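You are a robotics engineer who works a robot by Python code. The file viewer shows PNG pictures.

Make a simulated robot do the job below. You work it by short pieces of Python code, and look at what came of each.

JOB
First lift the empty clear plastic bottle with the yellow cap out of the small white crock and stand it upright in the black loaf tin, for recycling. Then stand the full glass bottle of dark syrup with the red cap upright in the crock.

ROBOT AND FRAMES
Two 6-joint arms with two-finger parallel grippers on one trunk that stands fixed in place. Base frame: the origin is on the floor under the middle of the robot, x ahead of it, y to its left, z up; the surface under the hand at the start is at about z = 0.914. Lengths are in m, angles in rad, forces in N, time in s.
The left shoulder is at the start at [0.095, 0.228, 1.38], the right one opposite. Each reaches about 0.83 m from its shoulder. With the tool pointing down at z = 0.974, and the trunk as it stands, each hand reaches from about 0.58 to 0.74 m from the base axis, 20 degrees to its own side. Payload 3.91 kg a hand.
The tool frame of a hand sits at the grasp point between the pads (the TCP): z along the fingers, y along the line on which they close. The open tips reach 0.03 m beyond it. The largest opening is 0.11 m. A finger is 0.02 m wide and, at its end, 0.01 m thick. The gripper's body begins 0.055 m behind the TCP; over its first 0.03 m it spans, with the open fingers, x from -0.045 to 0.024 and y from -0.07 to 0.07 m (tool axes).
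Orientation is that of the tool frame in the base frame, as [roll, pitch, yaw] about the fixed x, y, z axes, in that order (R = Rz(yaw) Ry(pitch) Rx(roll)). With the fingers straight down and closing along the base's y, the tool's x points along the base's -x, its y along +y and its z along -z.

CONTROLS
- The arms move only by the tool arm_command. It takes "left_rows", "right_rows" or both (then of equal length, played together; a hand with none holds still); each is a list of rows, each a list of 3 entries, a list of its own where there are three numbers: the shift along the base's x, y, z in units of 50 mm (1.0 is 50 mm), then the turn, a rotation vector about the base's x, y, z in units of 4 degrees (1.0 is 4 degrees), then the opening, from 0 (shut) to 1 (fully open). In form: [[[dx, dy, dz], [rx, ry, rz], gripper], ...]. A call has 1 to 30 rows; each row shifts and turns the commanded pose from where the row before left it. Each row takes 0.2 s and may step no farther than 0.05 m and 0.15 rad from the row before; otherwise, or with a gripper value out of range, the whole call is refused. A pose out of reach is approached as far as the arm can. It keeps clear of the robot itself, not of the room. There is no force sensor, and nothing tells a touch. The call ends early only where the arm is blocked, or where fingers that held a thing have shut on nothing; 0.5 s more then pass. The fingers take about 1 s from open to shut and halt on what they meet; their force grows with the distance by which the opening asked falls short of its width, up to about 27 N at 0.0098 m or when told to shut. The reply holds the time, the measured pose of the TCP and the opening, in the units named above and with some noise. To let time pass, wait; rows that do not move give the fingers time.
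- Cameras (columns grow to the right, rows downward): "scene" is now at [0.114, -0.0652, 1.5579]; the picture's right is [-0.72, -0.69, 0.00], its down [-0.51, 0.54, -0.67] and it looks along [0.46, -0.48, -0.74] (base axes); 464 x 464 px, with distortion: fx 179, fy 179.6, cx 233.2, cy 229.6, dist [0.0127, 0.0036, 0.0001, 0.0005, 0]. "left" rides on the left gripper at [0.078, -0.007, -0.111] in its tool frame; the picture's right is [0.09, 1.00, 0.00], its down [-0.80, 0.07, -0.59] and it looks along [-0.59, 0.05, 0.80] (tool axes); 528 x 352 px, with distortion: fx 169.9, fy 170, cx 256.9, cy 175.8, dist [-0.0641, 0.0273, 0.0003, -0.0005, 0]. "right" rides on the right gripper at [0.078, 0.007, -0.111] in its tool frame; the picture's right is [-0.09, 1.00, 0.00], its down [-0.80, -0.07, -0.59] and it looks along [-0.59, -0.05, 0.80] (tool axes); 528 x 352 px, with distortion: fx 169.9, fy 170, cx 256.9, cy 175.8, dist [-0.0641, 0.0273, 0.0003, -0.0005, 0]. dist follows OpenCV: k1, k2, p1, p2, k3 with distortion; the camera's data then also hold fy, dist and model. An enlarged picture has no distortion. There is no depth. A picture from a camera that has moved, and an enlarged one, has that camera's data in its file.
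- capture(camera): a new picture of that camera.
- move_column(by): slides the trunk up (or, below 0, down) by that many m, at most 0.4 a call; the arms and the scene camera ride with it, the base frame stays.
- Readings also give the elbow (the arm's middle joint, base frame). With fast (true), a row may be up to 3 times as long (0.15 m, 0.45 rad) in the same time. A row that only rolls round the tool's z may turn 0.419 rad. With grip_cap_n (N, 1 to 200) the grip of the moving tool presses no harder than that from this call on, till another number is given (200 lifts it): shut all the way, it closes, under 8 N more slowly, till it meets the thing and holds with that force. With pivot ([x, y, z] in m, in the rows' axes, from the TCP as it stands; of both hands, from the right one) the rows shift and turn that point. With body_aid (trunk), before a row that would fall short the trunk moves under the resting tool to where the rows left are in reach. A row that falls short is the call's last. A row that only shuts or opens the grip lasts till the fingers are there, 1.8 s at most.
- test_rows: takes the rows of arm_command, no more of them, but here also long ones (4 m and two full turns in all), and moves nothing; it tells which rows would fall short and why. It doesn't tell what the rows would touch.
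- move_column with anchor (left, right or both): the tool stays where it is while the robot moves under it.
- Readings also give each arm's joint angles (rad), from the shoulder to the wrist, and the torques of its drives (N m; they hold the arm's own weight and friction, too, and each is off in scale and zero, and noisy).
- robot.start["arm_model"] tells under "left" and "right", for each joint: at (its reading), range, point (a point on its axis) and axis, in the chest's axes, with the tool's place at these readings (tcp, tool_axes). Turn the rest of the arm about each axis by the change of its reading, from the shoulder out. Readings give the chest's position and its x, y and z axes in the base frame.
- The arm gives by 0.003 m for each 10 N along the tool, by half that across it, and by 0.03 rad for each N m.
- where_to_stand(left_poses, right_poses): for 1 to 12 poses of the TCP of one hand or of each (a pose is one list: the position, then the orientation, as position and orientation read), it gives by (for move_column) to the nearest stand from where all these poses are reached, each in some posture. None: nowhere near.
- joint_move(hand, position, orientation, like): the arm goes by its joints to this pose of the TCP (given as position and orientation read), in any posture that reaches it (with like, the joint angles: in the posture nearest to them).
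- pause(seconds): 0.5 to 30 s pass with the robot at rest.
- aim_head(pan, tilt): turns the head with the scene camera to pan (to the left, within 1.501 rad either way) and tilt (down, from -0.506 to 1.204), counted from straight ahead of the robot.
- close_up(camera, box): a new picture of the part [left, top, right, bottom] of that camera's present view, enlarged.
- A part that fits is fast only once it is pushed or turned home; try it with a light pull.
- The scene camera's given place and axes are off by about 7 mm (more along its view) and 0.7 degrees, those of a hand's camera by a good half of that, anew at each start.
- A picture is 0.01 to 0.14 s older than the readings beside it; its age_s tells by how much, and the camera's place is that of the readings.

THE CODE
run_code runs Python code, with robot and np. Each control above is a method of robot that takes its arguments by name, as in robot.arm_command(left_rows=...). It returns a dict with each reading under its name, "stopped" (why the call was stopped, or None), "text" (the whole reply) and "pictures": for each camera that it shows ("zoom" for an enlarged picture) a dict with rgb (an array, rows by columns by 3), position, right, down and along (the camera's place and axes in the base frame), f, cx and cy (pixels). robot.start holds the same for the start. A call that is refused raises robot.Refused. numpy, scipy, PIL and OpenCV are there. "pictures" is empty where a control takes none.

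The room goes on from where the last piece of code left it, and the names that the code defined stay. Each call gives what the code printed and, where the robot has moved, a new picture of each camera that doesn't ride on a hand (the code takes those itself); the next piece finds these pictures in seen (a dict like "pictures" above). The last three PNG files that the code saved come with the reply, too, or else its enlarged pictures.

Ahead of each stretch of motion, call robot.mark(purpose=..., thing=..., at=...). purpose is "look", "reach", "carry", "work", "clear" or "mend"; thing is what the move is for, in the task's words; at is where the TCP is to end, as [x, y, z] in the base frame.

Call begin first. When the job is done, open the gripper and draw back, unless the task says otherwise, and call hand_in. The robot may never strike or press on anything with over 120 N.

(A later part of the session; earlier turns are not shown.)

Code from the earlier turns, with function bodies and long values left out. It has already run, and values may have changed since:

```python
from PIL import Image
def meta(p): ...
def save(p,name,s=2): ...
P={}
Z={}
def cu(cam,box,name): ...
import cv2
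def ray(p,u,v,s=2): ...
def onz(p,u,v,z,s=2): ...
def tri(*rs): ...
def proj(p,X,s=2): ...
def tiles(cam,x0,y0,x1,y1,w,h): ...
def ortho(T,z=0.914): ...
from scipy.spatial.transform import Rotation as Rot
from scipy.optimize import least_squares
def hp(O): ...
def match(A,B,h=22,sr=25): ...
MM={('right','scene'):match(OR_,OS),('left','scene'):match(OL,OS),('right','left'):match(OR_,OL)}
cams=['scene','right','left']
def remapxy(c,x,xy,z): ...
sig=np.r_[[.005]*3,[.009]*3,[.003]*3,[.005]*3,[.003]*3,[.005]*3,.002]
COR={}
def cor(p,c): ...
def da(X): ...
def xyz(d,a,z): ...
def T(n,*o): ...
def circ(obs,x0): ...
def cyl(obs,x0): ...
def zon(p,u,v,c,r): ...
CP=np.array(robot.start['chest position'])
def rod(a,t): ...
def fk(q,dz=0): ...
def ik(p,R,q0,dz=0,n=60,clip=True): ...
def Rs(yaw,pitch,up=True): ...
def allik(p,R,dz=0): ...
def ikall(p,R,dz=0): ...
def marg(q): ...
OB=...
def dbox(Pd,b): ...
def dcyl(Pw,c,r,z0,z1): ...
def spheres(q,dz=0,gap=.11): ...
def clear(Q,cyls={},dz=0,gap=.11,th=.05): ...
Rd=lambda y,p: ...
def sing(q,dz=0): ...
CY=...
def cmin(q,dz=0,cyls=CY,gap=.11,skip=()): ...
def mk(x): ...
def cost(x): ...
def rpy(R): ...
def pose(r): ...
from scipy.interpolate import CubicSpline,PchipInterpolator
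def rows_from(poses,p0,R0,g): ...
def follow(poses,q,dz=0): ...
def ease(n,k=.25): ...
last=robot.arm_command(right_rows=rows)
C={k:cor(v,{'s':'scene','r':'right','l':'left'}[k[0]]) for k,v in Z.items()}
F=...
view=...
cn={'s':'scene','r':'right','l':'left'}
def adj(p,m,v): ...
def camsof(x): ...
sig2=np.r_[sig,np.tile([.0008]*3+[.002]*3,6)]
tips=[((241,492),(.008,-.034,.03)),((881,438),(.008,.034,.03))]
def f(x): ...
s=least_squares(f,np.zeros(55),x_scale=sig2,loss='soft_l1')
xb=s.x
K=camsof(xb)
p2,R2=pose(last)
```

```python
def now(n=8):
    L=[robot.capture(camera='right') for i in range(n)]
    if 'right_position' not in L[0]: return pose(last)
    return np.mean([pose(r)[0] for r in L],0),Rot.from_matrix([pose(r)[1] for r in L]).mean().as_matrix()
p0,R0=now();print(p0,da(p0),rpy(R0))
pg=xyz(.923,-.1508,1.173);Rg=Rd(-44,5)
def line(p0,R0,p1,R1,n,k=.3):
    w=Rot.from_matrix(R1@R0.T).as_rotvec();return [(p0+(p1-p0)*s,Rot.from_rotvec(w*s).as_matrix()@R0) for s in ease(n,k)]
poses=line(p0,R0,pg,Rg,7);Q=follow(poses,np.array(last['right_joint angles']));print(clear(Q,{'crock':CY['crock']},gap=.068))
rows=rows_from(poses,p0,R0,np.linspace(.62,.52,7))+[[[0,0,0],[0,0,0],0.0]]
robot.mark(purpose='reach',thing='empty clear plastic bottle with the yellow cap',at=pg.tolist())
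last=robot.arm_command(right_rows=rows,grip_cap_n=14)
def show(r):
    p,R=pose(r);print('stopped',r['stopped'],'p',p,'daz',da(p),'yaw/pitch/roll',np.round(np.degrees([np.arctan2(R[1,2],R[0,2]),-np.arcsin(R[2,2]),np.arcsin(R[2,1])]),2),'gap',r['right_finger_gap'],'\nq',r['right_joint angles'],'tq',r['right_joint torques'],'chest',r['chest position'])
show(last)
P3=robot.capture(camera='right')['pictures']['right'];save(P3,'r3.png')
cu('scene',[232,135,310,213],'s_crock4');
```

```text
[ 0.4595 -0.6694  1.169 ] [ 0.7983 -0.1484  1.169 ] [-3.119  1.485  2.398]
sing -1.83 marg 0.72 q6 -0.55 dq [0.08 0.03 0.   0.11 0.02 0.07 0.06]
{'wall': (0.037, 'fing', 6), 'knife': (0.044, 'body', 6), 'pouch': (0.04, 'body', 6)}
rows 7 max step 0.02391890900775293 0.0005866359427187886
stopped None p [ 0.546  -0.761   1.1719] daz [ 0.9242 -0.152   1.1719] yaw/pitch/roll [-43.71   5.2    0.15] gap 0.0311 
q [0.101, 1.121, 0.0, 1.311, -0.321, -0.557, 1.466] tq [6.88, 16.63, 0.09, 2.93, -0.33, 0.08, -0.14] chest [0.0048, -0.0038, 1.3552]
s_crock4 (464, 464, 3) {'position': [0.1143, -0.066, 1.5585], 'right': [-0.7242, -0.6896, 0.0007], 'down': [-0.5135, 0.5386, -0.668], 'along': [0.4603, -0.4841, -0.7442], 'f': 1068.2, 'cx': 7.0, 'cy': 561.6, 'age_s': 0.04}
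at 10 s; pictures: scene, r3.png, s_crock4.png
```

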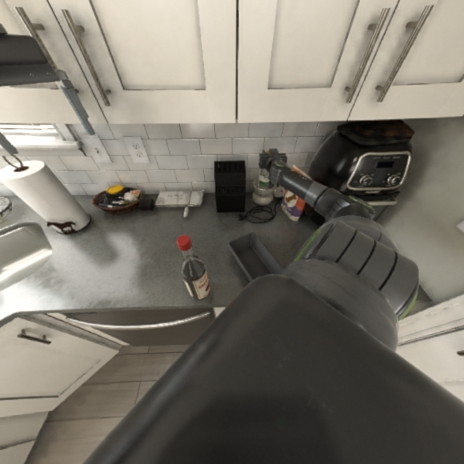

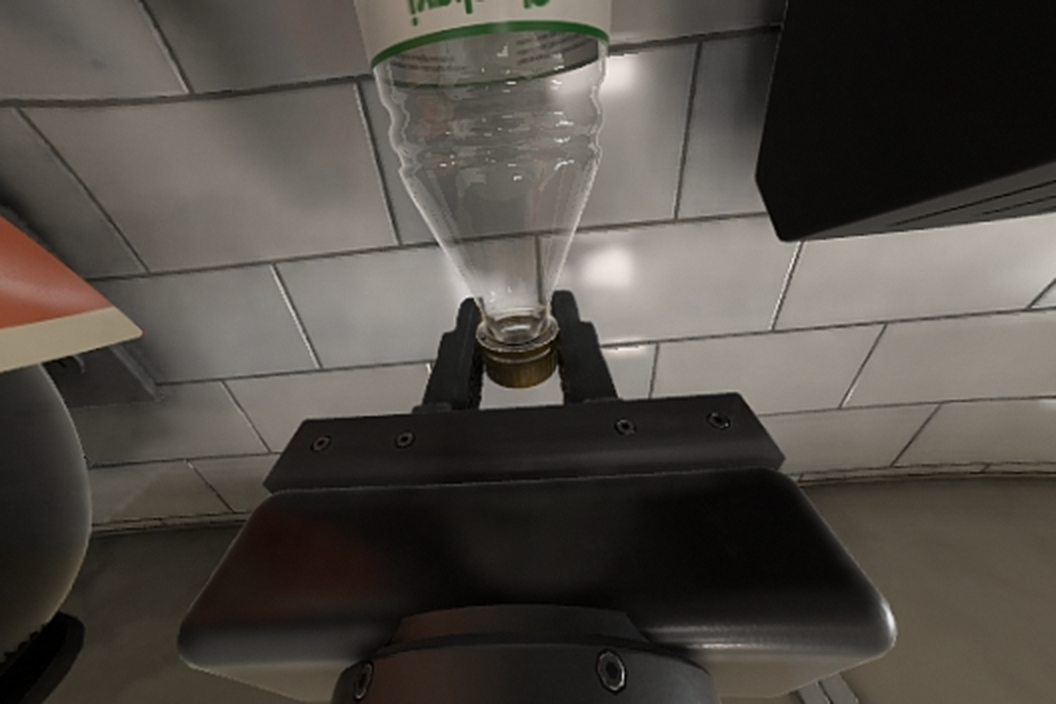

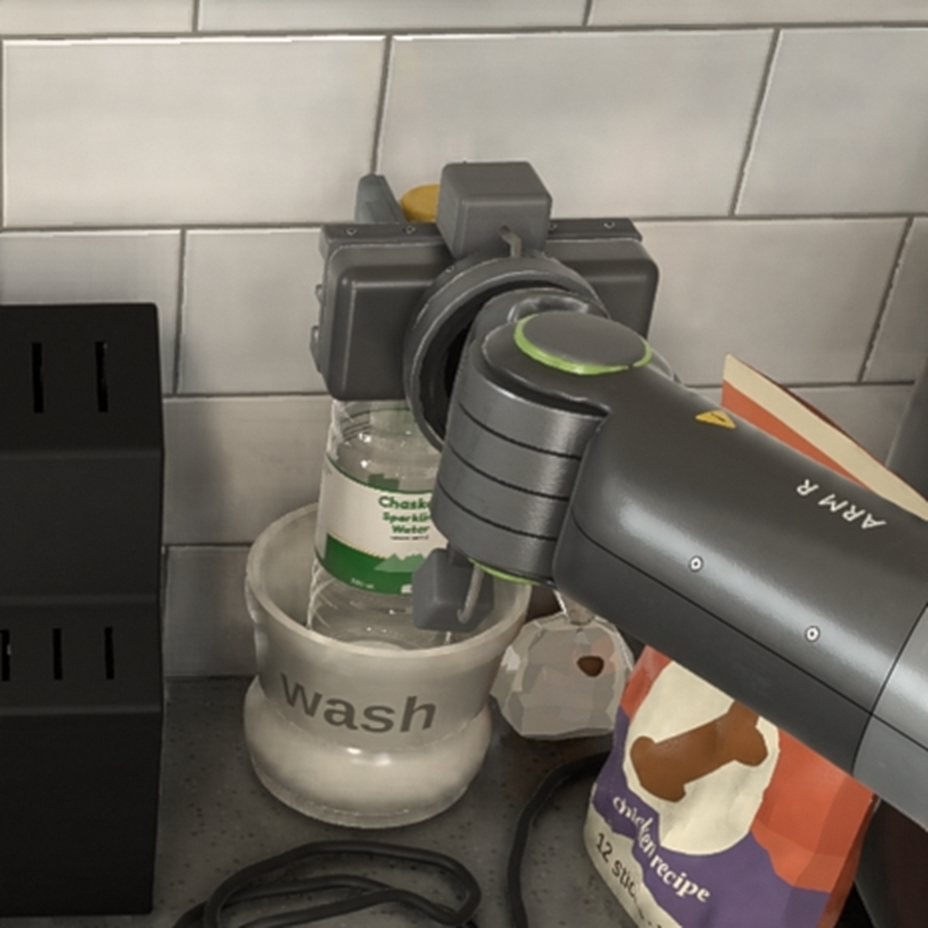

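```python
pgrasp,Rgrasp=pose(last)
robot.mark(purpose='carry',thing='empty clear plastic bottle with the yellow cap',at=[0.345,-0.404,1.13])
last=robot.move_column(by=0.085);show(last)
cu('scene',[228,130,316,218],'s_lift');
cu('left',[0,0,90,75],'l_lift');
```

```text
stopped None p [ 0.5448 -0.7618  1.2562] daz [ 0.9239 -0.1534  1.2562] yaw/pitch/roll [-43.71   5.26   0.07] gap 0.0311 
q [0.096, 1.124, 0.0, 1.319, -0.316, -0.562, 1.464] tq [8.8, 17.66, -0.13, 3.85, -0.42, -0.01, -0.19] chest [0.0054, -0.0071, 1.4393]
s_lift (464, 464, 3) {'position': [0.1155, -0.067, 1.6425], 'right': [-0.7242, -0.6896, 0.0008], 'down': [-0.5139, 0.5389, -0.6674], 'along': [0.4598, -0.4838, -0.7447], 'f': 946.9, 'cx': 27.5, 'cy': 523.9, 'age_s': 0.024}
l_lift (354, 528, 3) {'position': [0.5204, -0.104, 1.6323], 'right': [-0.0882, 0.9961, 0.0049], 'down': [0.8043, 0.0684, 0.5902], 'along': [0.5877, 0.056, -0.8072], 'f': 762.2, 'cx': 1210.3, 'cy': 799.9, 'age_s': 0.018}
at 12 s; pictures: scene, s_lift.png, l_lift.png
```

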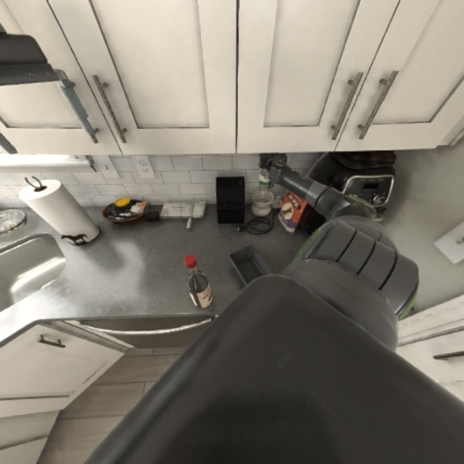

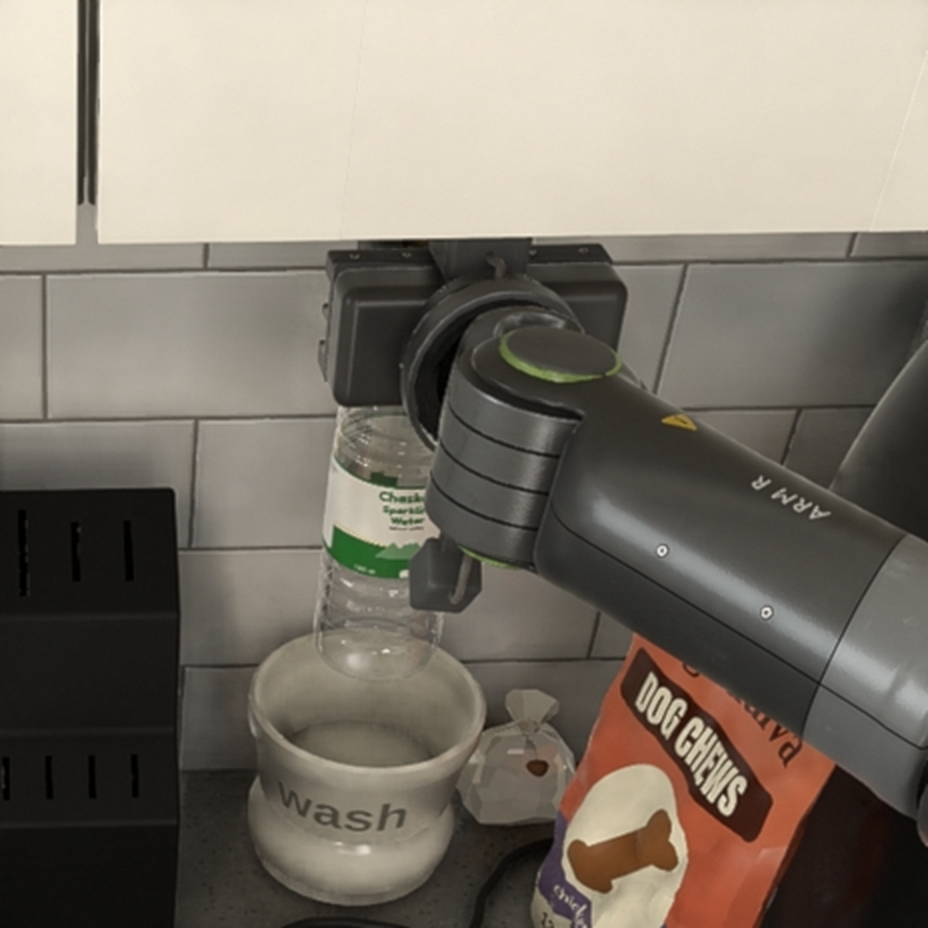

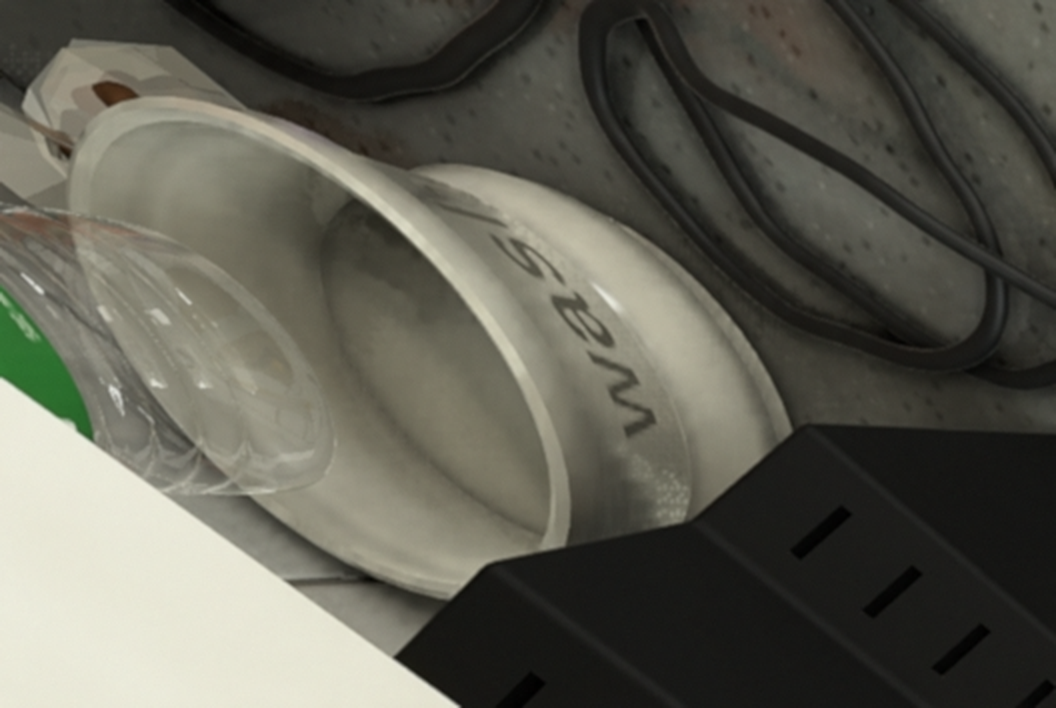

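```python
C={k:cor(v,cn[k[0]]) for k,v in Z.items()}
print('check',proj(C['s_lift'],[[.484,-.8445,.9552],[.6275,-.69,1.1374]]),proj(C['l_lift'],[[.484,-.8445,.9552]]))
rimo=circ([(C['s_lift'],[(249,695),(270,655),(315,633),(445,650),(485,708)]),(C['l_lift'],[(68,180),(90,120),(160,97),(568,490),(420,594),(300,535),(130,360)])],[.546,-.758,1.02,.06])
rimi=circ([(C['s_lift'],[(258,697),(280,735),(330,758),(400,766),(455,745),(476,708)]),(C['l_lift'],[(160,122),(250,137),(350,195),(450,283),(520,390),(551,490)])],[.546,-.758,1.02,.055])
flo=circ([(C['s_lift'],[(302,733),(330,722),(370,721),(405,731),(432,755)]),(C['l_lift'],[(345,205),(322,260),(335,340),(385,420),(460,490),(540,535)])],[.546,-.758,.96,.045])
base=circ([(C['s_lift'],[(325,665),(345,677),(375,682),(410,678),(432,660)]),(C['l_lift'],[(200,257),(275,322),(320,390),(335,440),(322,478)])],[.546,-.758,1.04,.03])
print(zon(C['s_lift'],375,682,np.array([.5445,-.7603]),.029))
cyl([(C['s_lift'],[(249,700),(485,712)]),(K['s_crock2'],[(246,517),(533,527)]),(K['r_crock1'],[(378,225),(690,340)]),(C['l_lift'],[(150,97),(470,598)])],[.546,-.758,.06])
```

```text
check [[539.0444 766.5925]
 [174.6473 489.9957]] [[123.8884 102.315 ]]
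circle [ 0.5468 -0.7591  1.0179  0.0613] daz [ 0.9234 -0.1501  1.0179] rms 0.0005166596915186645
circle [ 0.5474 -0.7593  1.0182  0.0568] daz [ 0.924  -0.1499  1.0182] rms 0.0006472887823310236
circle [ 0.5473 -0.764   0.9636  0.0459] daz [ 0.9272 -0.1532  0.9636] rms 0.0009770628287830744
circle [ 0.5474 -0.7609  1.0483  0.0292] daz [ 0.9251 -0.151   1.0483] rms 0.0011051398411543727
1.0497783774448637
cyl [ 0.5465 -0.7576  0.0609] [ 0.9221 -0.1493  0.    ] [ 0.0002  0.0003 -0.      0.0015 -0.001   0.0007 -0.0009 -0.0007]
at 12 s; pictures: none, as the robot has not moved
```

```python
DZ=last['chest position'][2]-CP[2];print(DZ)
def spl(W,n,k=.25,wy=.12):
    W=np.array(W,float);L=np.r_[0,np.cumsum(np.linalg.norm(np.diff(W,axis=0)*[1,1,1,wy/57.3,wy/57.3],axis=1))]
    f=PchipInterpolator(L/L[-1],W);return [(w[:3],Rd(w[3],w[4])) for w in f(ease(n,k))]
def yp(R): return np.degrees(np.arctan2(R[1,2],R[0,2])),np.degrees(-np.arcsin(R[2,2]))
p0,R0=pose(last);q0=np.array(last['right_joint angles'])
ptin=np.array([.346,-.4038,1.126])
W=[[*p0,-44,5],[*xyz(.80,-.145,1.252),-42,5],[*xyz(.67,-.095,1.232),-31,5],[.366,-.412,1.212,-17,5],[*ptin[:2],1.18,-16,5],[*ptin[:2],1.14,-18,5]]
poses=spl(W,22);Q=follow(poses,q0,DZ)
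CY={'syrup':([.385,-.18],.037,.9,1.14),'syrneck':([.385,-.18],.017,.9,1.216),'crock':([.5463,-.7587],.063,.9,1.021)}
print(clear(Q,CY,DZ,gap=.03,th=.07))
for (p,R),q in zip(poses,Q):print(np.round(p,3),round(yp(R)[0]),np.round(q,2),round(sing(q),2))
rows=rows_from(poses,p0,Rd(-44,5),0);print(robot.test_rows(right_rows=rows)['text'])
```

```text
0.08539999999999992
sing -1.06 marg 0.1 q6 -0.43 dq [0.08 0.1  0.   0.11 0.1  0.1  0.11]
{'cab': (0.055, 'fore', 1), 'wall': (0.043, 'fing', 0), 'fryer': (0.063, 'fore', 0), 'tin': (0.051, 'cam', 21)}
[ 0.54  -0.757  1.256] -44 [ 0.1   1.11  0.    1.31 -0.33 -0.56  1.47] -2.94
[ 0.532 -0.75   1.256] -44 [ 0.06  1.13  0.    1.36 -0.34 -0.6   1.5 ] -2.84
[ 0.521 -0.739  1.256] -44 [-0.    1.15  0.    1.44 -0.35 -0.64  1.55] -2.7
[ 0.507 -0.725  1.255] -44 [-0.07  1.18  0.    1.53 -0.36 -0.7   1.6 ] -2.49
[ 0.491 -0.707  1.254] -43 [-0.15  1.21  0.    1.62 -0.37 -0.76  1.67] -2.24
[ 0.474 -0.685  1.253] -43 [-0.24  1.24  0.    1.73 -0.4  -0.83  1.73] -1.96
[ 0.46  -0.663  1.252] -42 [-0.31  1.26  0.    1.83 -0.42 -0.9   1.77] -1.73
[ 0.447 -0.639  1.249] -40 [-0.37  1.27  0.    1.92 -0.45 -0.95  1.8 ] -1.54
[ 0.435 -0.614  1.245] -38 [-0.42  1.26  0.    2.   -0.49 -0.98  1.81] -1.4
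[ 0.425 -0.589  1.24 ] -36 [-0.46  1.24  0.    2.07 -0.54 -0.99  1.81] -1.3
[ 0.415 -0.563  1.236] -33 [-0.49  1.2   0.    2.14 -0.58 -0.99  1.78] -1.23
[ 0.405 -0.537  1.231] -31 [-0.52  1.14  0.    2.2  -0.62 -0.98  1.74] -1.18
[ 0.397 -0.508  1.228] -28 [-0.53  1.07  0.    2.26 -0.65 -0.94  1.67] -1.14
[ 0.39  -0.477  1.226] -24 [-0.54  0.97  0.    2.32 -0.67 -0.89  1.57] -1.11
[ 0.383 -0.448  1.222] -21 [-0.55  0.87  0.    2.37 -0.68 -0.82  1.46] -1.08
[ 0.375 -0.424  1.218] -18 [-0.57  0.77  0.    2.4  -0.68 -0.75  1.36] -1.06
[ 0.364 -0.411  1.211] -17 [-0.6   0.71  0.    2.41 -0.71 -0.68  1.33] -1.07
[ 0.349 -0.405  1.191] -16 [-0.66  0.62  0.    2.38 -0.81 -0.58  1.36] -1.19
[ 0.346 -0.404  1.172] -16 [-0.67  0.56  0.    2.33 -0.89 -0.51  1.4 ] -1.36
[ 0.346 -0.404  1.158] -17 [-0.66  0.51  0.    2.28 -0.94 -0.47  1.42] -1.51
[ 0.346 -0.404  1.147] -17 [-0.65  0.47  0.    2.25 -0.99 -0.45  1.44] -1.62
[ 0.346 -0.404  1.14 ] -18 [-0.65  0.45  0.    2.23 -1.02 -0.43  1.45] -1.7
rows 22 max step 0.03228152146681167 0.05872396073470132
every row is in reach
at 12 s; pictures: scene
```

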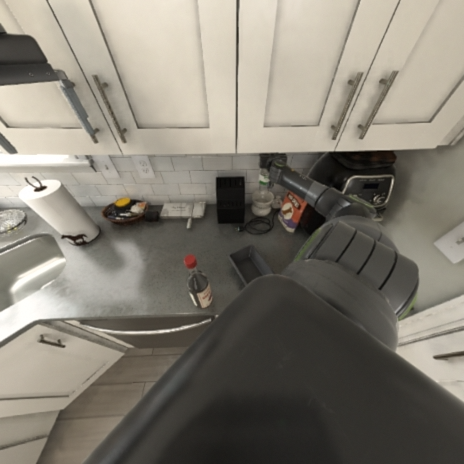

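```python
W[-1][2]=1.135
poses=spl(W,22);rows=rows_from(poses,p0,Rd(-44,5),0)
robot.mark(purpose='carry',thing='empty clear plastic bottle with the yellow cap',at=ptin.tolist())
last=robot.arm_command(right_rows=rows);show(last)
P4=robot.capture(camera='right')['pictures']['right'];save(P4,'r4.png')
cu('scene',[210,215,310,315],'s_tin');cu('scene',[225,165,303,243],'s_crock5');
```

```text
rows 22 max step 0.03260284585079856 0.05958200246710436
stopped None p [ 0.3464 -0.4025  1.135 ] daz [ 0.5296 -0.0397  1.135 ] yaw/pitch/roll [-17.64   5.37   0.08] gap 0.0311 
q [-0.656, 0.426, 0.0, 2.229, -1.031, -0.417, 1.445] tq [-2.43, 6.27, -0.05, 7.48, -0.29, 0.08, -0.17] chest [0.0048, -0.0037, 1.4394]
s_tin (464, 464, 3) {'position': [0.1128, -0.0647, 1.6428], 'right': [-0.7242, -0.6896, 0.0005], 'down': [-0.5128, 0.538, -0.669], 'along': [0.461, -0.4848, -0.7432], 'f': 832.8, 'cx': 107.7, 'cy': 68.4, 'age_s': 0.033}
s_crock5 (464, 464, 3) {'position': [0.1128, -0.0647, 1.6428], 'right': [-0.7242, -0.6896, 0.0005], 'down': [-0.5128, 0.538, -0.669], 'along': [0.461, -0.4848, -0.7432], 'f': 1067.2, 'cx': 49.0, 'cy': 383.8, 'age_s': 0.033}
at 17 s; pictures: scene, r4.png, s_tin.png, s_crock5.png
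```

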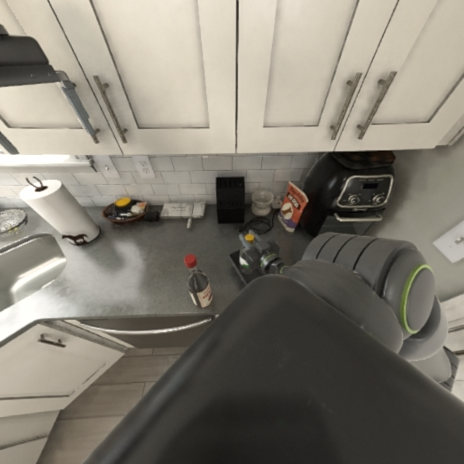

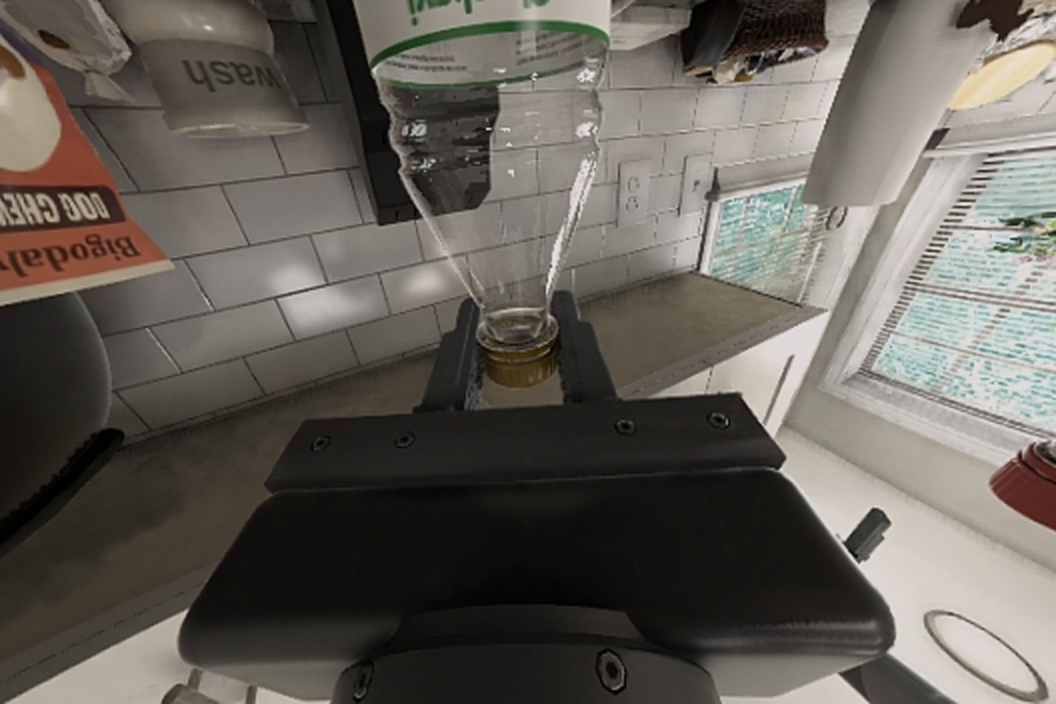

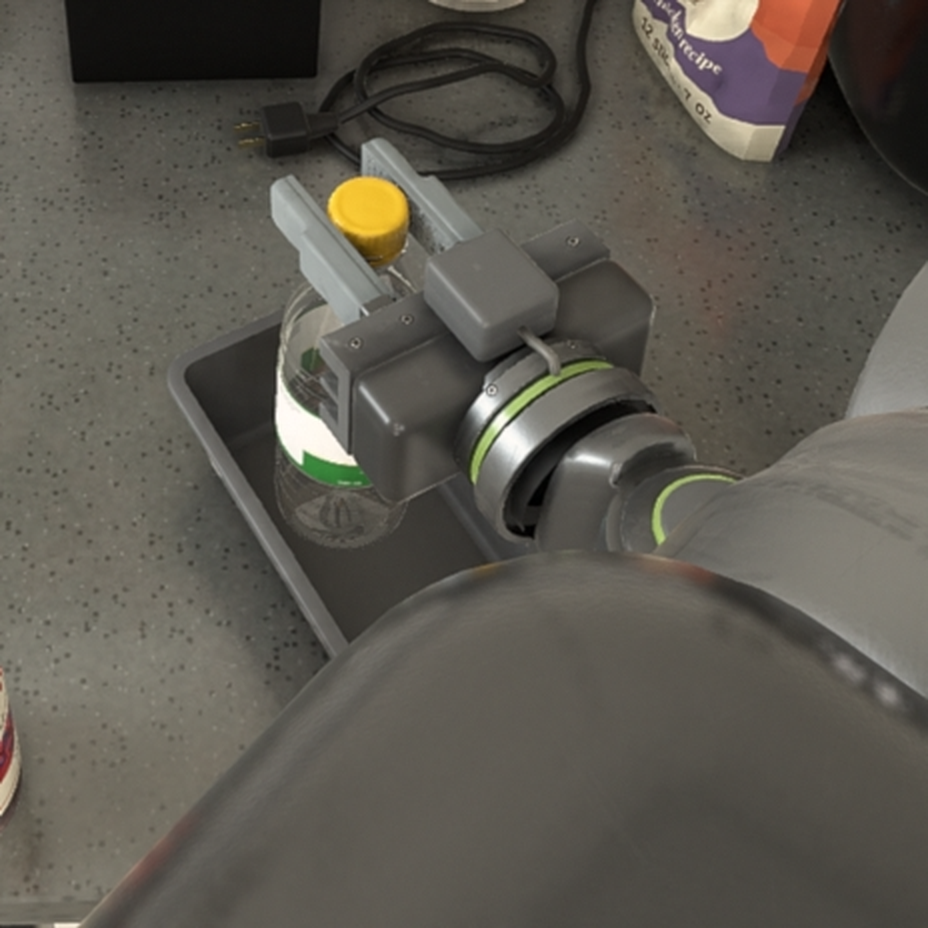

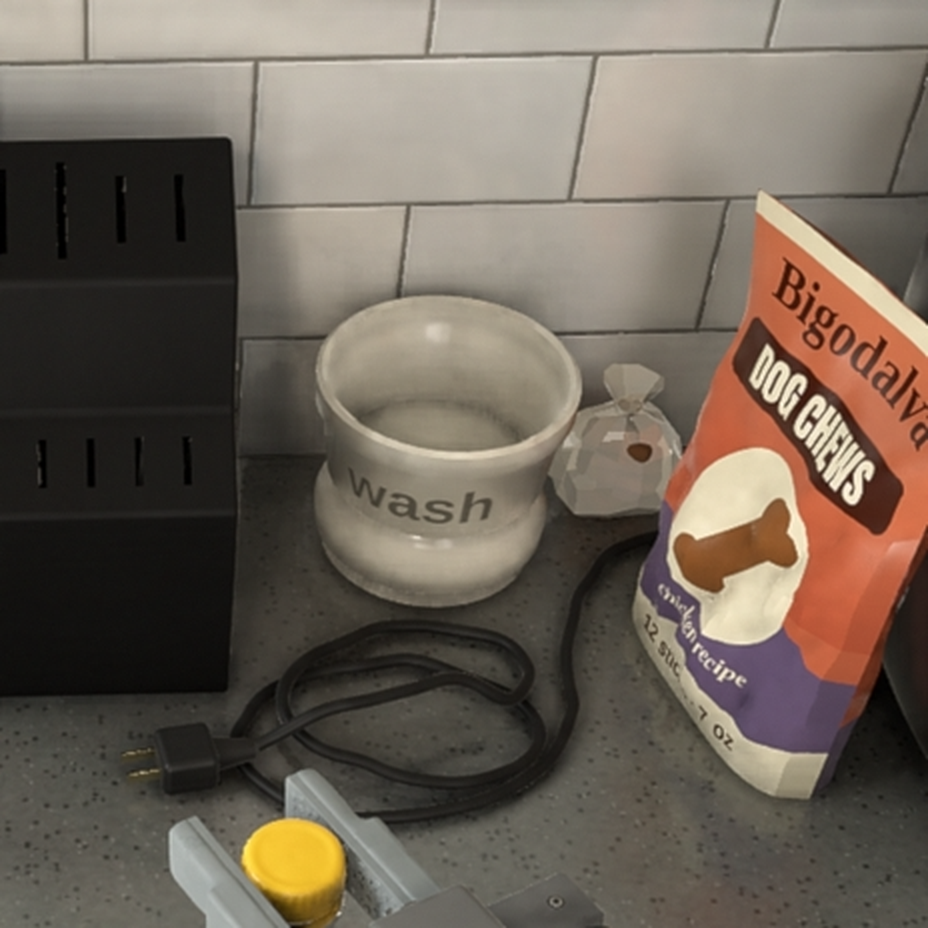

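```python
cu('right',[0,265,130,352],'r_under');cu('right',[300,125,425,225],'r_under2');cu('right',[50,0,170,80],'r_rim');
C={k:cor(v,cn[k[0]]) for k,v in Z.items()}
th=np.linspace(0,2*np.pi,40)
def ring(c,r,z): return np.c_[c[0]+r*np.cos(th),c[1]+r*np.sin(th),np.full(40,z)]
def over(n,Ls):
    im=np.array(Image.open(n+'.png').convert('RGB'))
    for Ln,col in zip(Ls,[(255,0,0),(0,255,0),(0,120,255),(255,0,255)]):
        for u,v in proj(C[n],Ln):
            if abs(u)<5000 and abs(v)<5000:cv2.circle(im,(int(round(u)),int(round(v))),2,col,-1)
    Image.fromarray(im).save(n+'.png')
ln=lambda d,z:np.array([xyz(d,a,z) for a in np.arange(-.8,.8,.02)])
for n in('r_under','r_under2'):over(n,[ln(.671,1.381),ln(.991,1.381)])
over('r_rim',[ring([.5463,-.7587],.0613,1.019)])
p0,R0=pose(last)
print('base z',zon(C['s_tin'],350,547,p0[:2],.029),'cap',onz(C['s_tin'],368,205,1.144))
```

```text
r_under (354, 528, 3) {'position': [0.2371, -0.3601, 1.0677], 'right': [0.313, 0.9455, 0.089], 'down': [-0.5162, 0.0907, 0.8517], 'along': [0.7972, -0.3125, 0.5164], 'f': 646.6, 'cx': 994.6, 'cy': -335.0, 'age_s': 0.023}
r_under2 (354, 528, 3) {'position': [0.2371, -0.3601, 1.0677], 'right': [0.313, 0.9455, 0.089], 'down': [-0.5162, 0.0907, 0.8517], 'along': [0.7972, -0.3125, 0.5164], 'f': 578.9, 'cx': -108.0, 'cy': 180.0, 'age_s': 0.023}
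r_rim (354, 528, 3) {'position': [0.2371, -0.3601, 1.0677], 'right': [0.313, 0.9455, 0.089], 'down': [-0.5162, 0.0907, 0.8517], 'along': [0.7972, -0.3125, 0.5164], 'f': 714.7, 'cx': 897.1, 'cy': 766.8, 'age_s': 0.023}
base z 0.9297756421498331 cap [ 0.3495 -0.4005  1.144 ]
at 17 s; pictures: r_under.png, r_under2.png, r_rim.png
```

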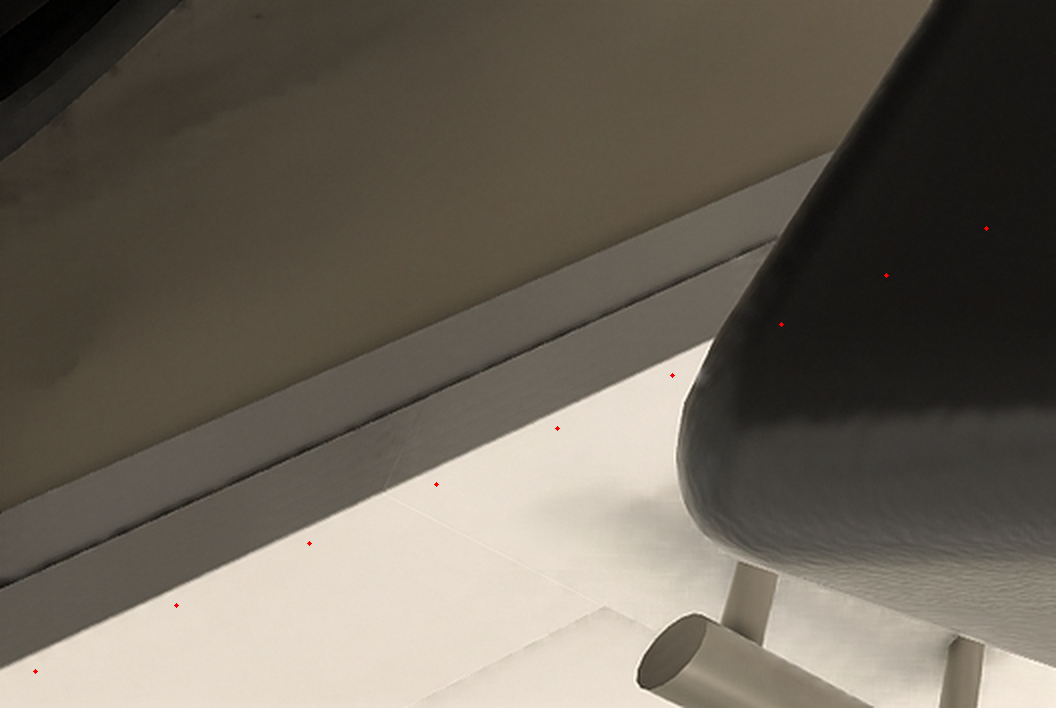

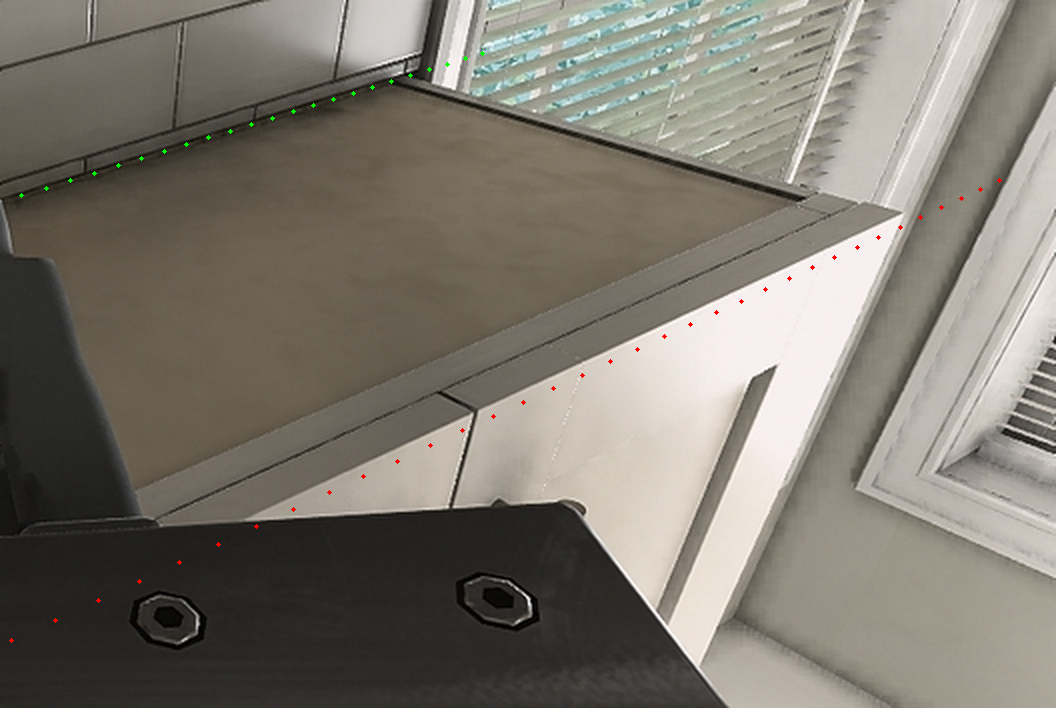

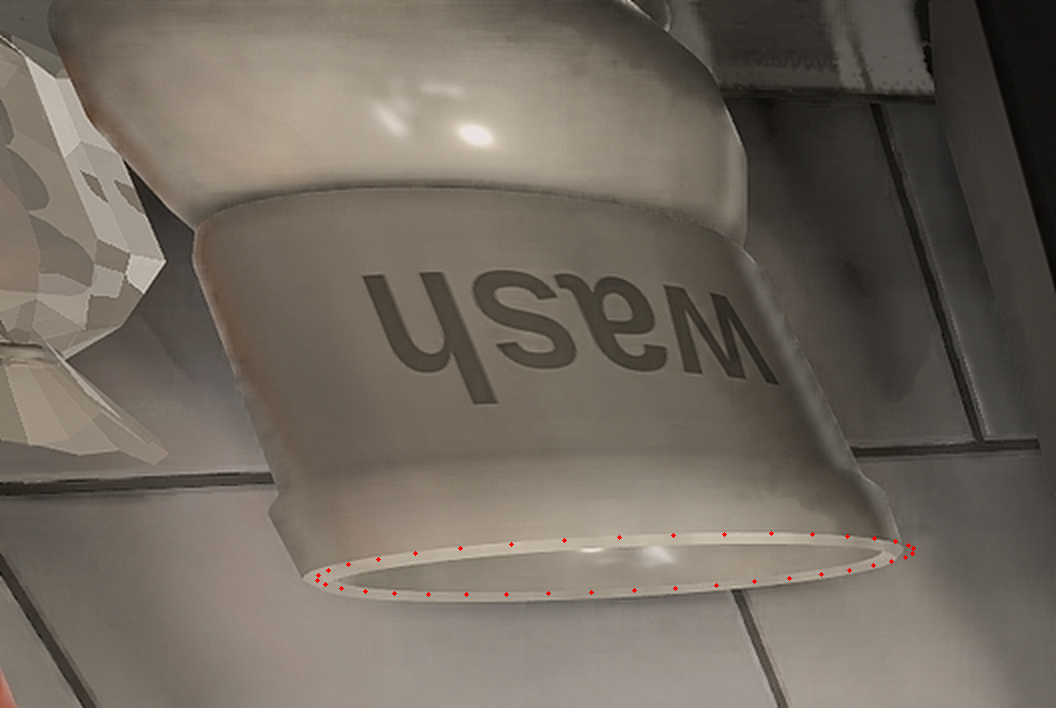

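```python
a=robot.close_up(camera='right',box=[170,0,350,200])['pictures']['zoom']
robot.mark(purpose='carry',thing='empty clear plastic bottle with the yellow cap',at=[.346,-.404,1.124])
last=robot.arm_command(right_rows=[[[-.005,-.02,-.12],[0,0,0],0],[[0,-.01,-.07],[0,0,0],0],[[0,0,-.03],[0,0,0],0]]);show(last)
b=robot.close_up(camera='right',box=[170,0,350,200])['pictures']['zoom']
Image.fromarray(np.hstack([a['rgb'],b['rgb']])).save('ab.png')
def yel(p):
    h=cv2.cvtColor(p['rgb'],cv2.COLOR_RGB2HSV);m=(h[...,0]>15)&(h[...,0]<32)&(h[...,1]>140)&(h[...,2]>35);g=(h[...,0]>45)&(h[...,0]<80)&(h[...,1]>90)&(h[...,2]>40)
    return np.argwhere(m).mean(0),np.argwhere(g).mean(0)
print(yel(a),yel(b))
cu('scene',[220,220,298,298],'s_tin2');
```

```text
stopped None p [ 0.3484 -0.4039  1.1239] daz [ 0.532  -0.0392  1.1239] yaw/pitch/roll [-17.76   5.32   0.06] gap 0.0311 
q [-0.653, 0.412, 0.0, 2.19, -1.108, -0.391, 1.517] tq [-2.16, 5.58, -0.22, 7.2, -0.37, 0.09, -0.14] chest [0.0048, -0.0037, 1.4394]
(array([301.0251, 279.2331]), array([ 27.3245, 226.1658])) (array([305.6912, 276.2352]), array([ 27.2205, 226.6667]))
s_tin2 (464, 464, 3) {'position': [0.1127, -0.0647, 1.6428], 'right': [-0.7242, -0.6896, 0.0005], 'down': [-0.5127, 0.538, -0.6691], 'along': [0.4611, -0.4848, -0.7432], 'f': 1067.2, 'cx': 78.7, 'cy': 57.7, 'age_s': 0.045}
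at 18 s; pictures: scene, ab.png, s_tin2.png
```

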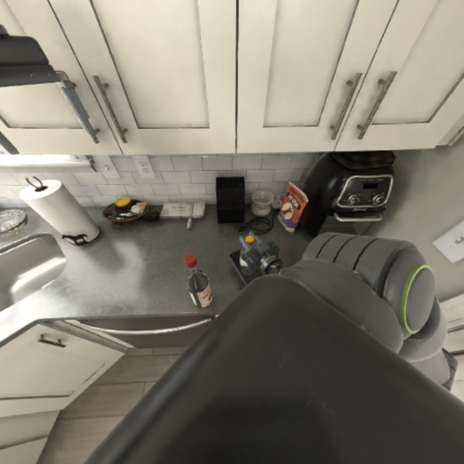

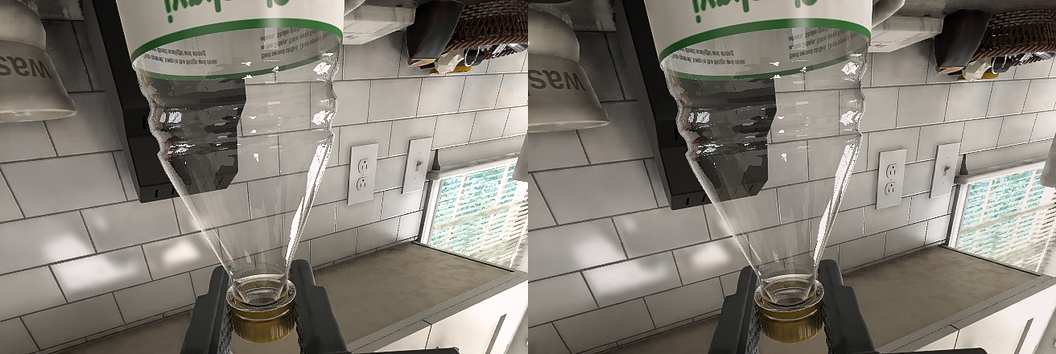

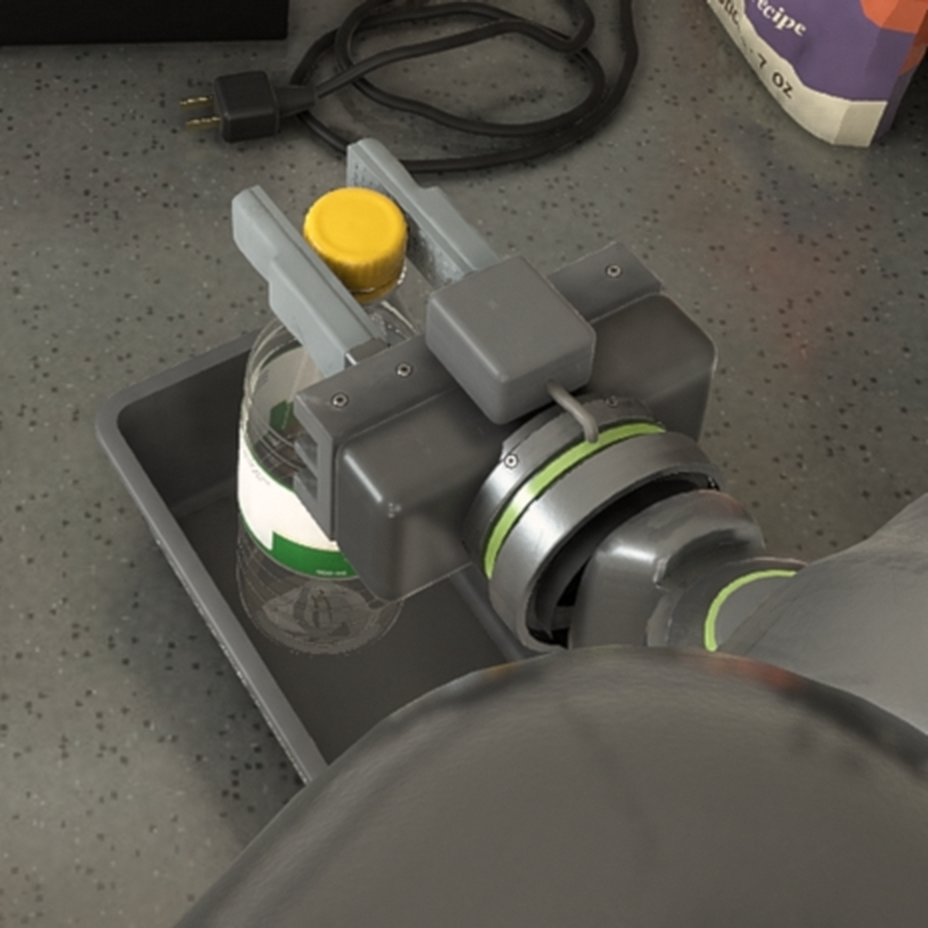

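```python
C={k:cor(v,cn[k[0]]) for k,v in Z.items()}
p0,R0=pose(last);q0=np.array(last['right_joint angles'])
c=onz(C['s_tin2'],354,222,1.133);print(c,'base z',zon(C['s_tin2'],335,655,c[:2],.029))
CY['plastic']=([.348,-.403],.034,.9,1.085);CY['pcap']=([.348,-.403],.02,.9,1.135)
OB['cab']=([.673,-1,1.376],[1,1,2.2]);OB['lefthand']=([.38,.25,1.485],[.56,.43,1.8])
psy=np.array([.385,-.180,1.160]);ys_=42
u=np.array([np.cos(np.radians(ys_)),np.sin(np.radians(ys_)),0])
W=[[*p0,-18,5],[.345,-.403,1.160,-18,5],[.345,-.37,1.172,-10,5],[.335,-.29,1.166,20,5],[*(psy-.075*u),ys_,5]]
poses=spl(W,14);Q=follow(poses,q0,DZ);print(clear(Q[3:],CY,DZ,gap=.066,th=.07))
for (p,R),q in zip(poses,Q):print(np.round(p,3),round(yp(R)[0]),np.round(q,2),round(sing(q),2),round(cmin(q,DZ,CY,.066),3))
rows=rows_from(poses,p0,Rd(-18,5),.6);print(robot.test_rows(right_rows=rows)['text'])
# the later carry, for a check of the posture
pcr=np.array([.545,-.7595])
W2=[[*psy,ys_,5],[.395,-.18,1.21,ys_,5],[.45,-.22,1.275,36,5],[.505,-.37,1.285,8,5],[*xyz(.72,-.035,1.285),-18,5],[*xyz(.79,-.125,1.285),-34,5],[*xyz(.86,-.149,1.285),-42,5],[*pcr,1.285,-44,5]]
poses2=spl(W2,30);Q2=follow(poses2,Q[-1],DZ);print(clear(Q2,{k:CY[k] for k in('plastic','pcap','crock')},DZ,gap=.03,th=.07))
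for (p,R),q in zip(poses2,Q2):print(np.round(p,3),round(yp(R)[0]),np.round(q,2),round(sing(q),2))
```

```text
[ 0.3497 -0.4024  1.133 ] base z 0.9140865219740528
sing -1.32 marg 0.16 q6 -0.07 dq [0.03 0.03 0.   0.05 1.13 0.12 1.13]
{'syrup': (0.024, 'fing', 9), 'syrneck': (0.037, 'fing', 8), 'plastic': (0.067, 'body', 6), 'pcap': (0.022, 'fing', 0)}
[ 0.348 -0.404  1.132] -18 [-0.64  0.43  0.    2.2  -1.06 -0.41  1.48] -1.79 0.007
[ 0.346 -0.404  1.146] -18 [-0.65  0.46  0.    2.25 -0.99 -0.45  1.43] -1.63 0.01
[ 0.345 -0.403  1.16 ] -18 [-0.66  0.49  0.    2.3  -0.93 -0.49  1.38] -1.48 0.019
[ 0.345 -0.388  1.169] -15 [-0.67  0.49  0.    2.33 -0.86 -0.45  1.3 ] -1.37 0.022
[ 0.345 -0.365  1.172] -9 [-0.68  0.48  0.    2.35 -0.77 -0.35  1.2 ] -1.32 0.024
[ 0.344 -0.347  1.171] -2 [-0.69  0.49  0.    2.35 -0.67 -0.25  1.11] -1.32 0.024
[ 0.341 -0.329  1.17 ] 4 [-0.7   0.52  0.    2.34 -0.46 -0.14  0.92] -1.34 0.026
[ 0.338 -0.312  1.168] 12 [-0.7   0.54  0.    2.33  0.46 -0.07  0.01] -1.37 0.035
[ 0.335 -0.294  1.166] 19 [-0.7   0.56  0.    2.31  1.6  -0.13 -1.12] -1.41 0.037
[ 0.334 -0.276  1.165] 25 [-0.67  0.57  0.    2.3   1.8  -0.24 -1.32] -1.44 0.031
[ 0.332 -0.258  1.163] 32 [-0.65  0.57  0.    2.28  1.85 -0.35 -1.37] -1.49 0.025
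[ 0.33  -0.244  1.162] 37 [-0.62  0.56  0.    2.27  1.85 -0.45 -1.38] -1.53 0.024
[ 0.33  -0.235  1.161] 40 [-0.6   0.55  0.    2.26  1.85 -0.51 -1.38] -1.57 0.024
[ 0.329 -0.23   1.16 ] 42 [-0.59  0.55  0.    2.25  1.85 -0.55 -1.37] -1.58 0.025
rows 14 max step 0.022574190125470222 0.12419590721943972
right hand would fall short: row 8, 9, 10, 11 (row 8: the arm can't take that pose from this posture; short by 0.004 m and 0.035 rad; another posture of the arm reaches the last pose; with body_aid the robot looks for a place from which the rows are in reach)
sing -1.06 marg 0.12 q6 -0.49 dq [0.11 0.09 0.   0.1  0.2  0.05 0.23]
{'cab': (0.028, 'fore', 26), 'wall': (0.038, 'fing', 29), 'fryer': (0.058, 'fore', 29), 'cabh': (0.067, 'fore', 23), 'pcap': (0.051, 'cam', 13)}
[ 0.386 -0.18   1.167] 42 [-0.38  0.28  0.    2.25  1.39 -0.73 -1.03] -1.67
[ 0.387 -0.18   1.178] 42 [-0.37  0.3   0.    2.28  1.35 -0.73 -0.97] -1.58
[ 0.39  -0.18   1.191] 42 [-0.35  0.32  0.    2.31  1.31 -0.73 -0.88] -1.47
[ 0.394 -0.18   1.207] 42 [-0.32  0.35  0.    2.35  1.25 -0.73 -0.78] -1.36
[ 0.402 -0.182  1.225] 42 [-0.27  0.39  0.    2.38  1.19 -0.73 -0.65] -1.27
[ 0.417 -0.191  1.246] 40 [-0.21  0.47  0.    2.4   1.11 -0.71 -0.48] -1.2
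[ 0.436 -0.206  1.266] 38 [-0.14  0.56  0.    2.4   1.03 -0.67 -0.3 ] -1.17
[ 0.453 -0.224  1.276] 35 [-0.1   0.64  0.    2.37  0.97 -0.63 -0.18] -1.2
[ 0.467 -0.246  1.279] 31 [-0.09  0.7   0.    2.35  0.88 -0.57 -0.05] -1.24
[ 0.481 -0.273  1.282] 26 [-0.09  0.77  0.    2.32  0.74 -0.53  0.12] -1.27
[ 0.492 -0.303  1.283] 20 [-0.09  0.83  0.    2.29  0.55 -0.5   0.34] -1.3
[ 0.501 -0.334  1.285] 14 [-0.1   0.89  0.    2.26  0.35 -0.49  0.57] -1.32
[ 0.505 -0.365  1.285] 9 [-0.13  0.95  0.    2.24  0.17 -0.5   0.8 ] -1.31
[ 0.504 -0.394  1.285] 4 [-0.16  1.02  0.    2.22  0.   -0.52  1.01] -1.28
[ 0.501 -0.423  1.285] -1 [-0.2   1.09  0.    2.2  -0.15 -0.56  1.21] -1.24
[ 0.497 -0.453  1.285] -6 [-0.24  1.16  0.    2.18 -0.27 -0.6   1.4 ] -1.2
[ 0.492 -0.483  1.285] -10 [-0.28  1.24  0.    2.15 -0.35 -0.65  1.55] -1.15
[ 0.487 -0.513  1.285] -15 [-0.32  1.3   0.    2.11 -0.41 -0.7   1.68] -1.11
[ 0.483 -0.543  1.285] -19 [-0.35  1.35  0.    2.07 -0.44 -0.75  1.78] -1.08
[ 0.478 -0.574  1.285] -24 [-0.38  1.4   0.    2.02 -0.45 -0.79  1.86] -1.06
[ 0.474 -0.604  1.285] -28 [-0.4   1.44  0.    1.97 -0.44 -0.82  1.92] -1.06
[ 0.471 -0.634  1.285] -32 [-0.4   1.45  0.    1.91 -0.42 -0.83  1.95] -1.11
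[ 0.473 -0.663  1.285] -36 [-0.36  1.43  0.    1.83 -0.38 -0.82  1.91] -1.28
[ 0.486 -0.688  1.285] -40 [-0.25  1.36  0.    1.74 -0.32 -0.79  1.78] -1.63
[ 0.5   -0.709  1.285] -42 [-0.15  1.3   0.    1.64 -0.29 -0.75  1.66] -1.96
[ 0.511 -0.725  1.285] -43 [-0.08  1.26  0.    1.56 -0.27 -0.71  1.59] -2.21
[ 0.523 -0.738  1.285] -43 [-0.01  1.22  0.    1.48 -0.26 -0.67  1.52] -2.42
[ 0.532 -0.748  1.285] -44 [ 0.05  1.19  0.    1.41 -0.25 -0.64  1.47] -2.58
[ 0.54  -0.755  1.285] -44 [ 0.09  1.17  0.    1.36 -0.24 -0.61  1.43] -2.7
[ 0.545 -0.759  1.285] -44 [ 0.12  1.16  0.    1.33 -0.23 -0.59  1.4 ] -2.76
at 18 s; pictures: scene
```

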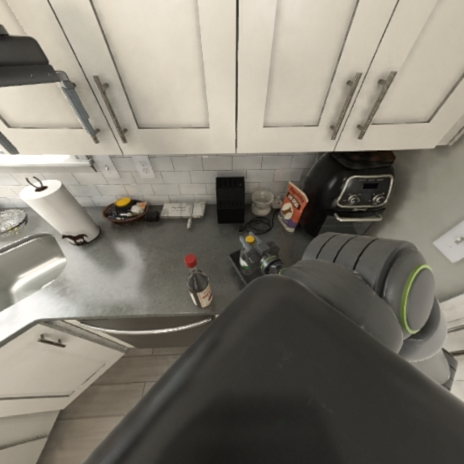

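```python
CY['syrup']=([.385,-.18],.037,.9,1.115)
W=[[*p0,-18,5],[.347,-.403,1.158,-18,7],[.36,-.375,1.168,-11,12],[.36,-.30,1.163,14,15],[.342,-.25,1.16,32,9],[*(psy-.07*u),ys_,5]]
poses=spl(W,15);Q=follow(poses,q0,DZ);print(clear(Q[3:],CY,DZ,gap=.066,th=.07))
for (p,R),q in zip(poses,Q):print(np.round(p,3),np.round(yp(R)),np.round(q,2),round(sing(q),2),round(cmin(q,DZ,CY,.066),3))
rows=rows_from(poses,p0,Rd(-18,5),.6);print(robot.test_rows(right_rows=rows)['text'])
```

```text
sing -1.16 marg 0.11 q6 -0.35 dq [0.02 0.04 0.   0.05 0.4  0.07 0.42]
{'syrup': (0.034, 'fing', 7), 'syrneck': (0.026, 'fing', 8), 'plastic': (0.066, 'fing', 3), 'pcap': (0.018, 'fing', 1)}
[ 0.348 -0.404  1.132] [-18.   5.] [-0.64  0.43  0.    2.2  -1.05 -0.42  1.47] -1.79 0.007
[ 0.347 -0.404  1.144] [-18.   6.] [-0.65  0.46  0.    2.25 -0.95 -0.46  1.39] -1.63 0.01
[ 0.347 -0.403  1.157] [-18.   7.] [-0.65  0.5   0.    2.3  -0.83 -0.51  1.3 ] -1.45 0.018
[ 0.354 -0.392  1.165] [-15.  10.] [-0.63  0.53  0.    2.36 -0.62 -0.55  1.12] -1.29 0.02
[ 0.36  -0.371  1.168] [-10.  12.] [-0.61  0.54  0.    2.39 -0.42 -0.54  0.92] -1.2 0.018
[ 0.36  -0.353  1.167] [-4. 13.] [-0.62  0.55  0.    2.4  -0.26 -0.49  0.78] -1.17 0.018
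[ 0.36  -0.335  1.166] [ 2. 14.] [-0.62  0.57  0.    2.4  -0.07 -0.44  0.59] -1.16 0.022
[ 0.36  -0.316  1.164] [ 8. 15.] [-0.61  0.58  0.    2.4   0.17 -0.4   0.35] -1.17 0.03
[ 0.36  -0.299  1.163] [14. 15.] [-0.6   0.58  0.    2.39  0.45 -0.38  0.08] -1.19 0.029
[ 0.356 -0.281  1.162] [20. 14.] [-0.6   0.58  0.    2.37  0.76 -0.36 -0.25] -1.24 0.031
[ 0.349 -0.265  1.16 ] [26. 11.] [-0.6   0.56  0.    2.34  1.16 -0.35 -0.67] -1.33 0.027
[ 0.342 -0.249  1.16 ] [32.  9.] [-0.6   0.55  0.    2.31  1.49 -0.4  -1.02] -1.42 0.026
[ 0.337 -0.238  1.16 ] [37.  7.] [-0.59  0.54  0.    2.29  1.67 -0.47 -1.2 ] -1.49 0.029
[ 0.335 -0.231  1.16 ] [40.  6.] [-0.58  0.53  0.    2.27  1.77 -0.53 -1.3 ] -1.56 0.033
[ 0.333 -0.227  1.16 ] [42.  5.] [-0.57  0.53  0.    2.25  1.81 -0.56 -1.34] -1.59 0.035
rows 15 max step 0.021263576497667552 0.1130278553686307
every row is in reach
at 18 s; pictures: scene
```

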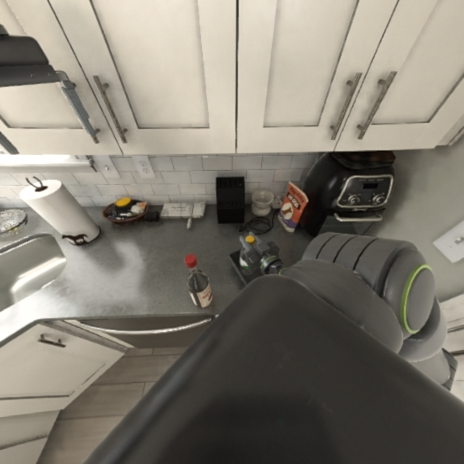

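```python
robot.mark(purpose='clear',thing='empty clear plastic bottle with the yellow cap',at=p0.tolist())
last=robot.arm_command(right_rows=[[[0,0,0],[0,0,0],.6]]);show(last)
P5=robot.capture(camera='right')['pictures']['right'];save(P5,'r5.png')
cu('scene',[220,220,298,298],'s_tin3');
```

```text
stopped None p [ 0.3483 -0.4035  1.124 ] daz [ 0.5316 -0.039   1.124 ] yaw/pitch/roll [-17.68   5.06   0.54] gap 0.0658 
q [-0.653, 0.41, 0.0, 2.189, -1.119, -0.389, 1.532] tq [-2.71, 6.18, -0.11, 6.92, -0.29, -0.01, -0.13] chest [0.0047, -0.0036, 1.4394]
s_tin3 (464, 464, 3) {'position': [0.1126, -0.0645, 1.6429], 'right': [-0.7242, -0.6896, 0.0005], 'down': [-0.5127, 0.5379, -0.6692], 'along': [0.4611, -0.4849, -0.7431], 'f': 1067.2, 'cx': 78.7, 'cy': 57.7, 'age_s': 0.041}
at 19 s; pictures: scene, r5.png, s_tin3.png
```

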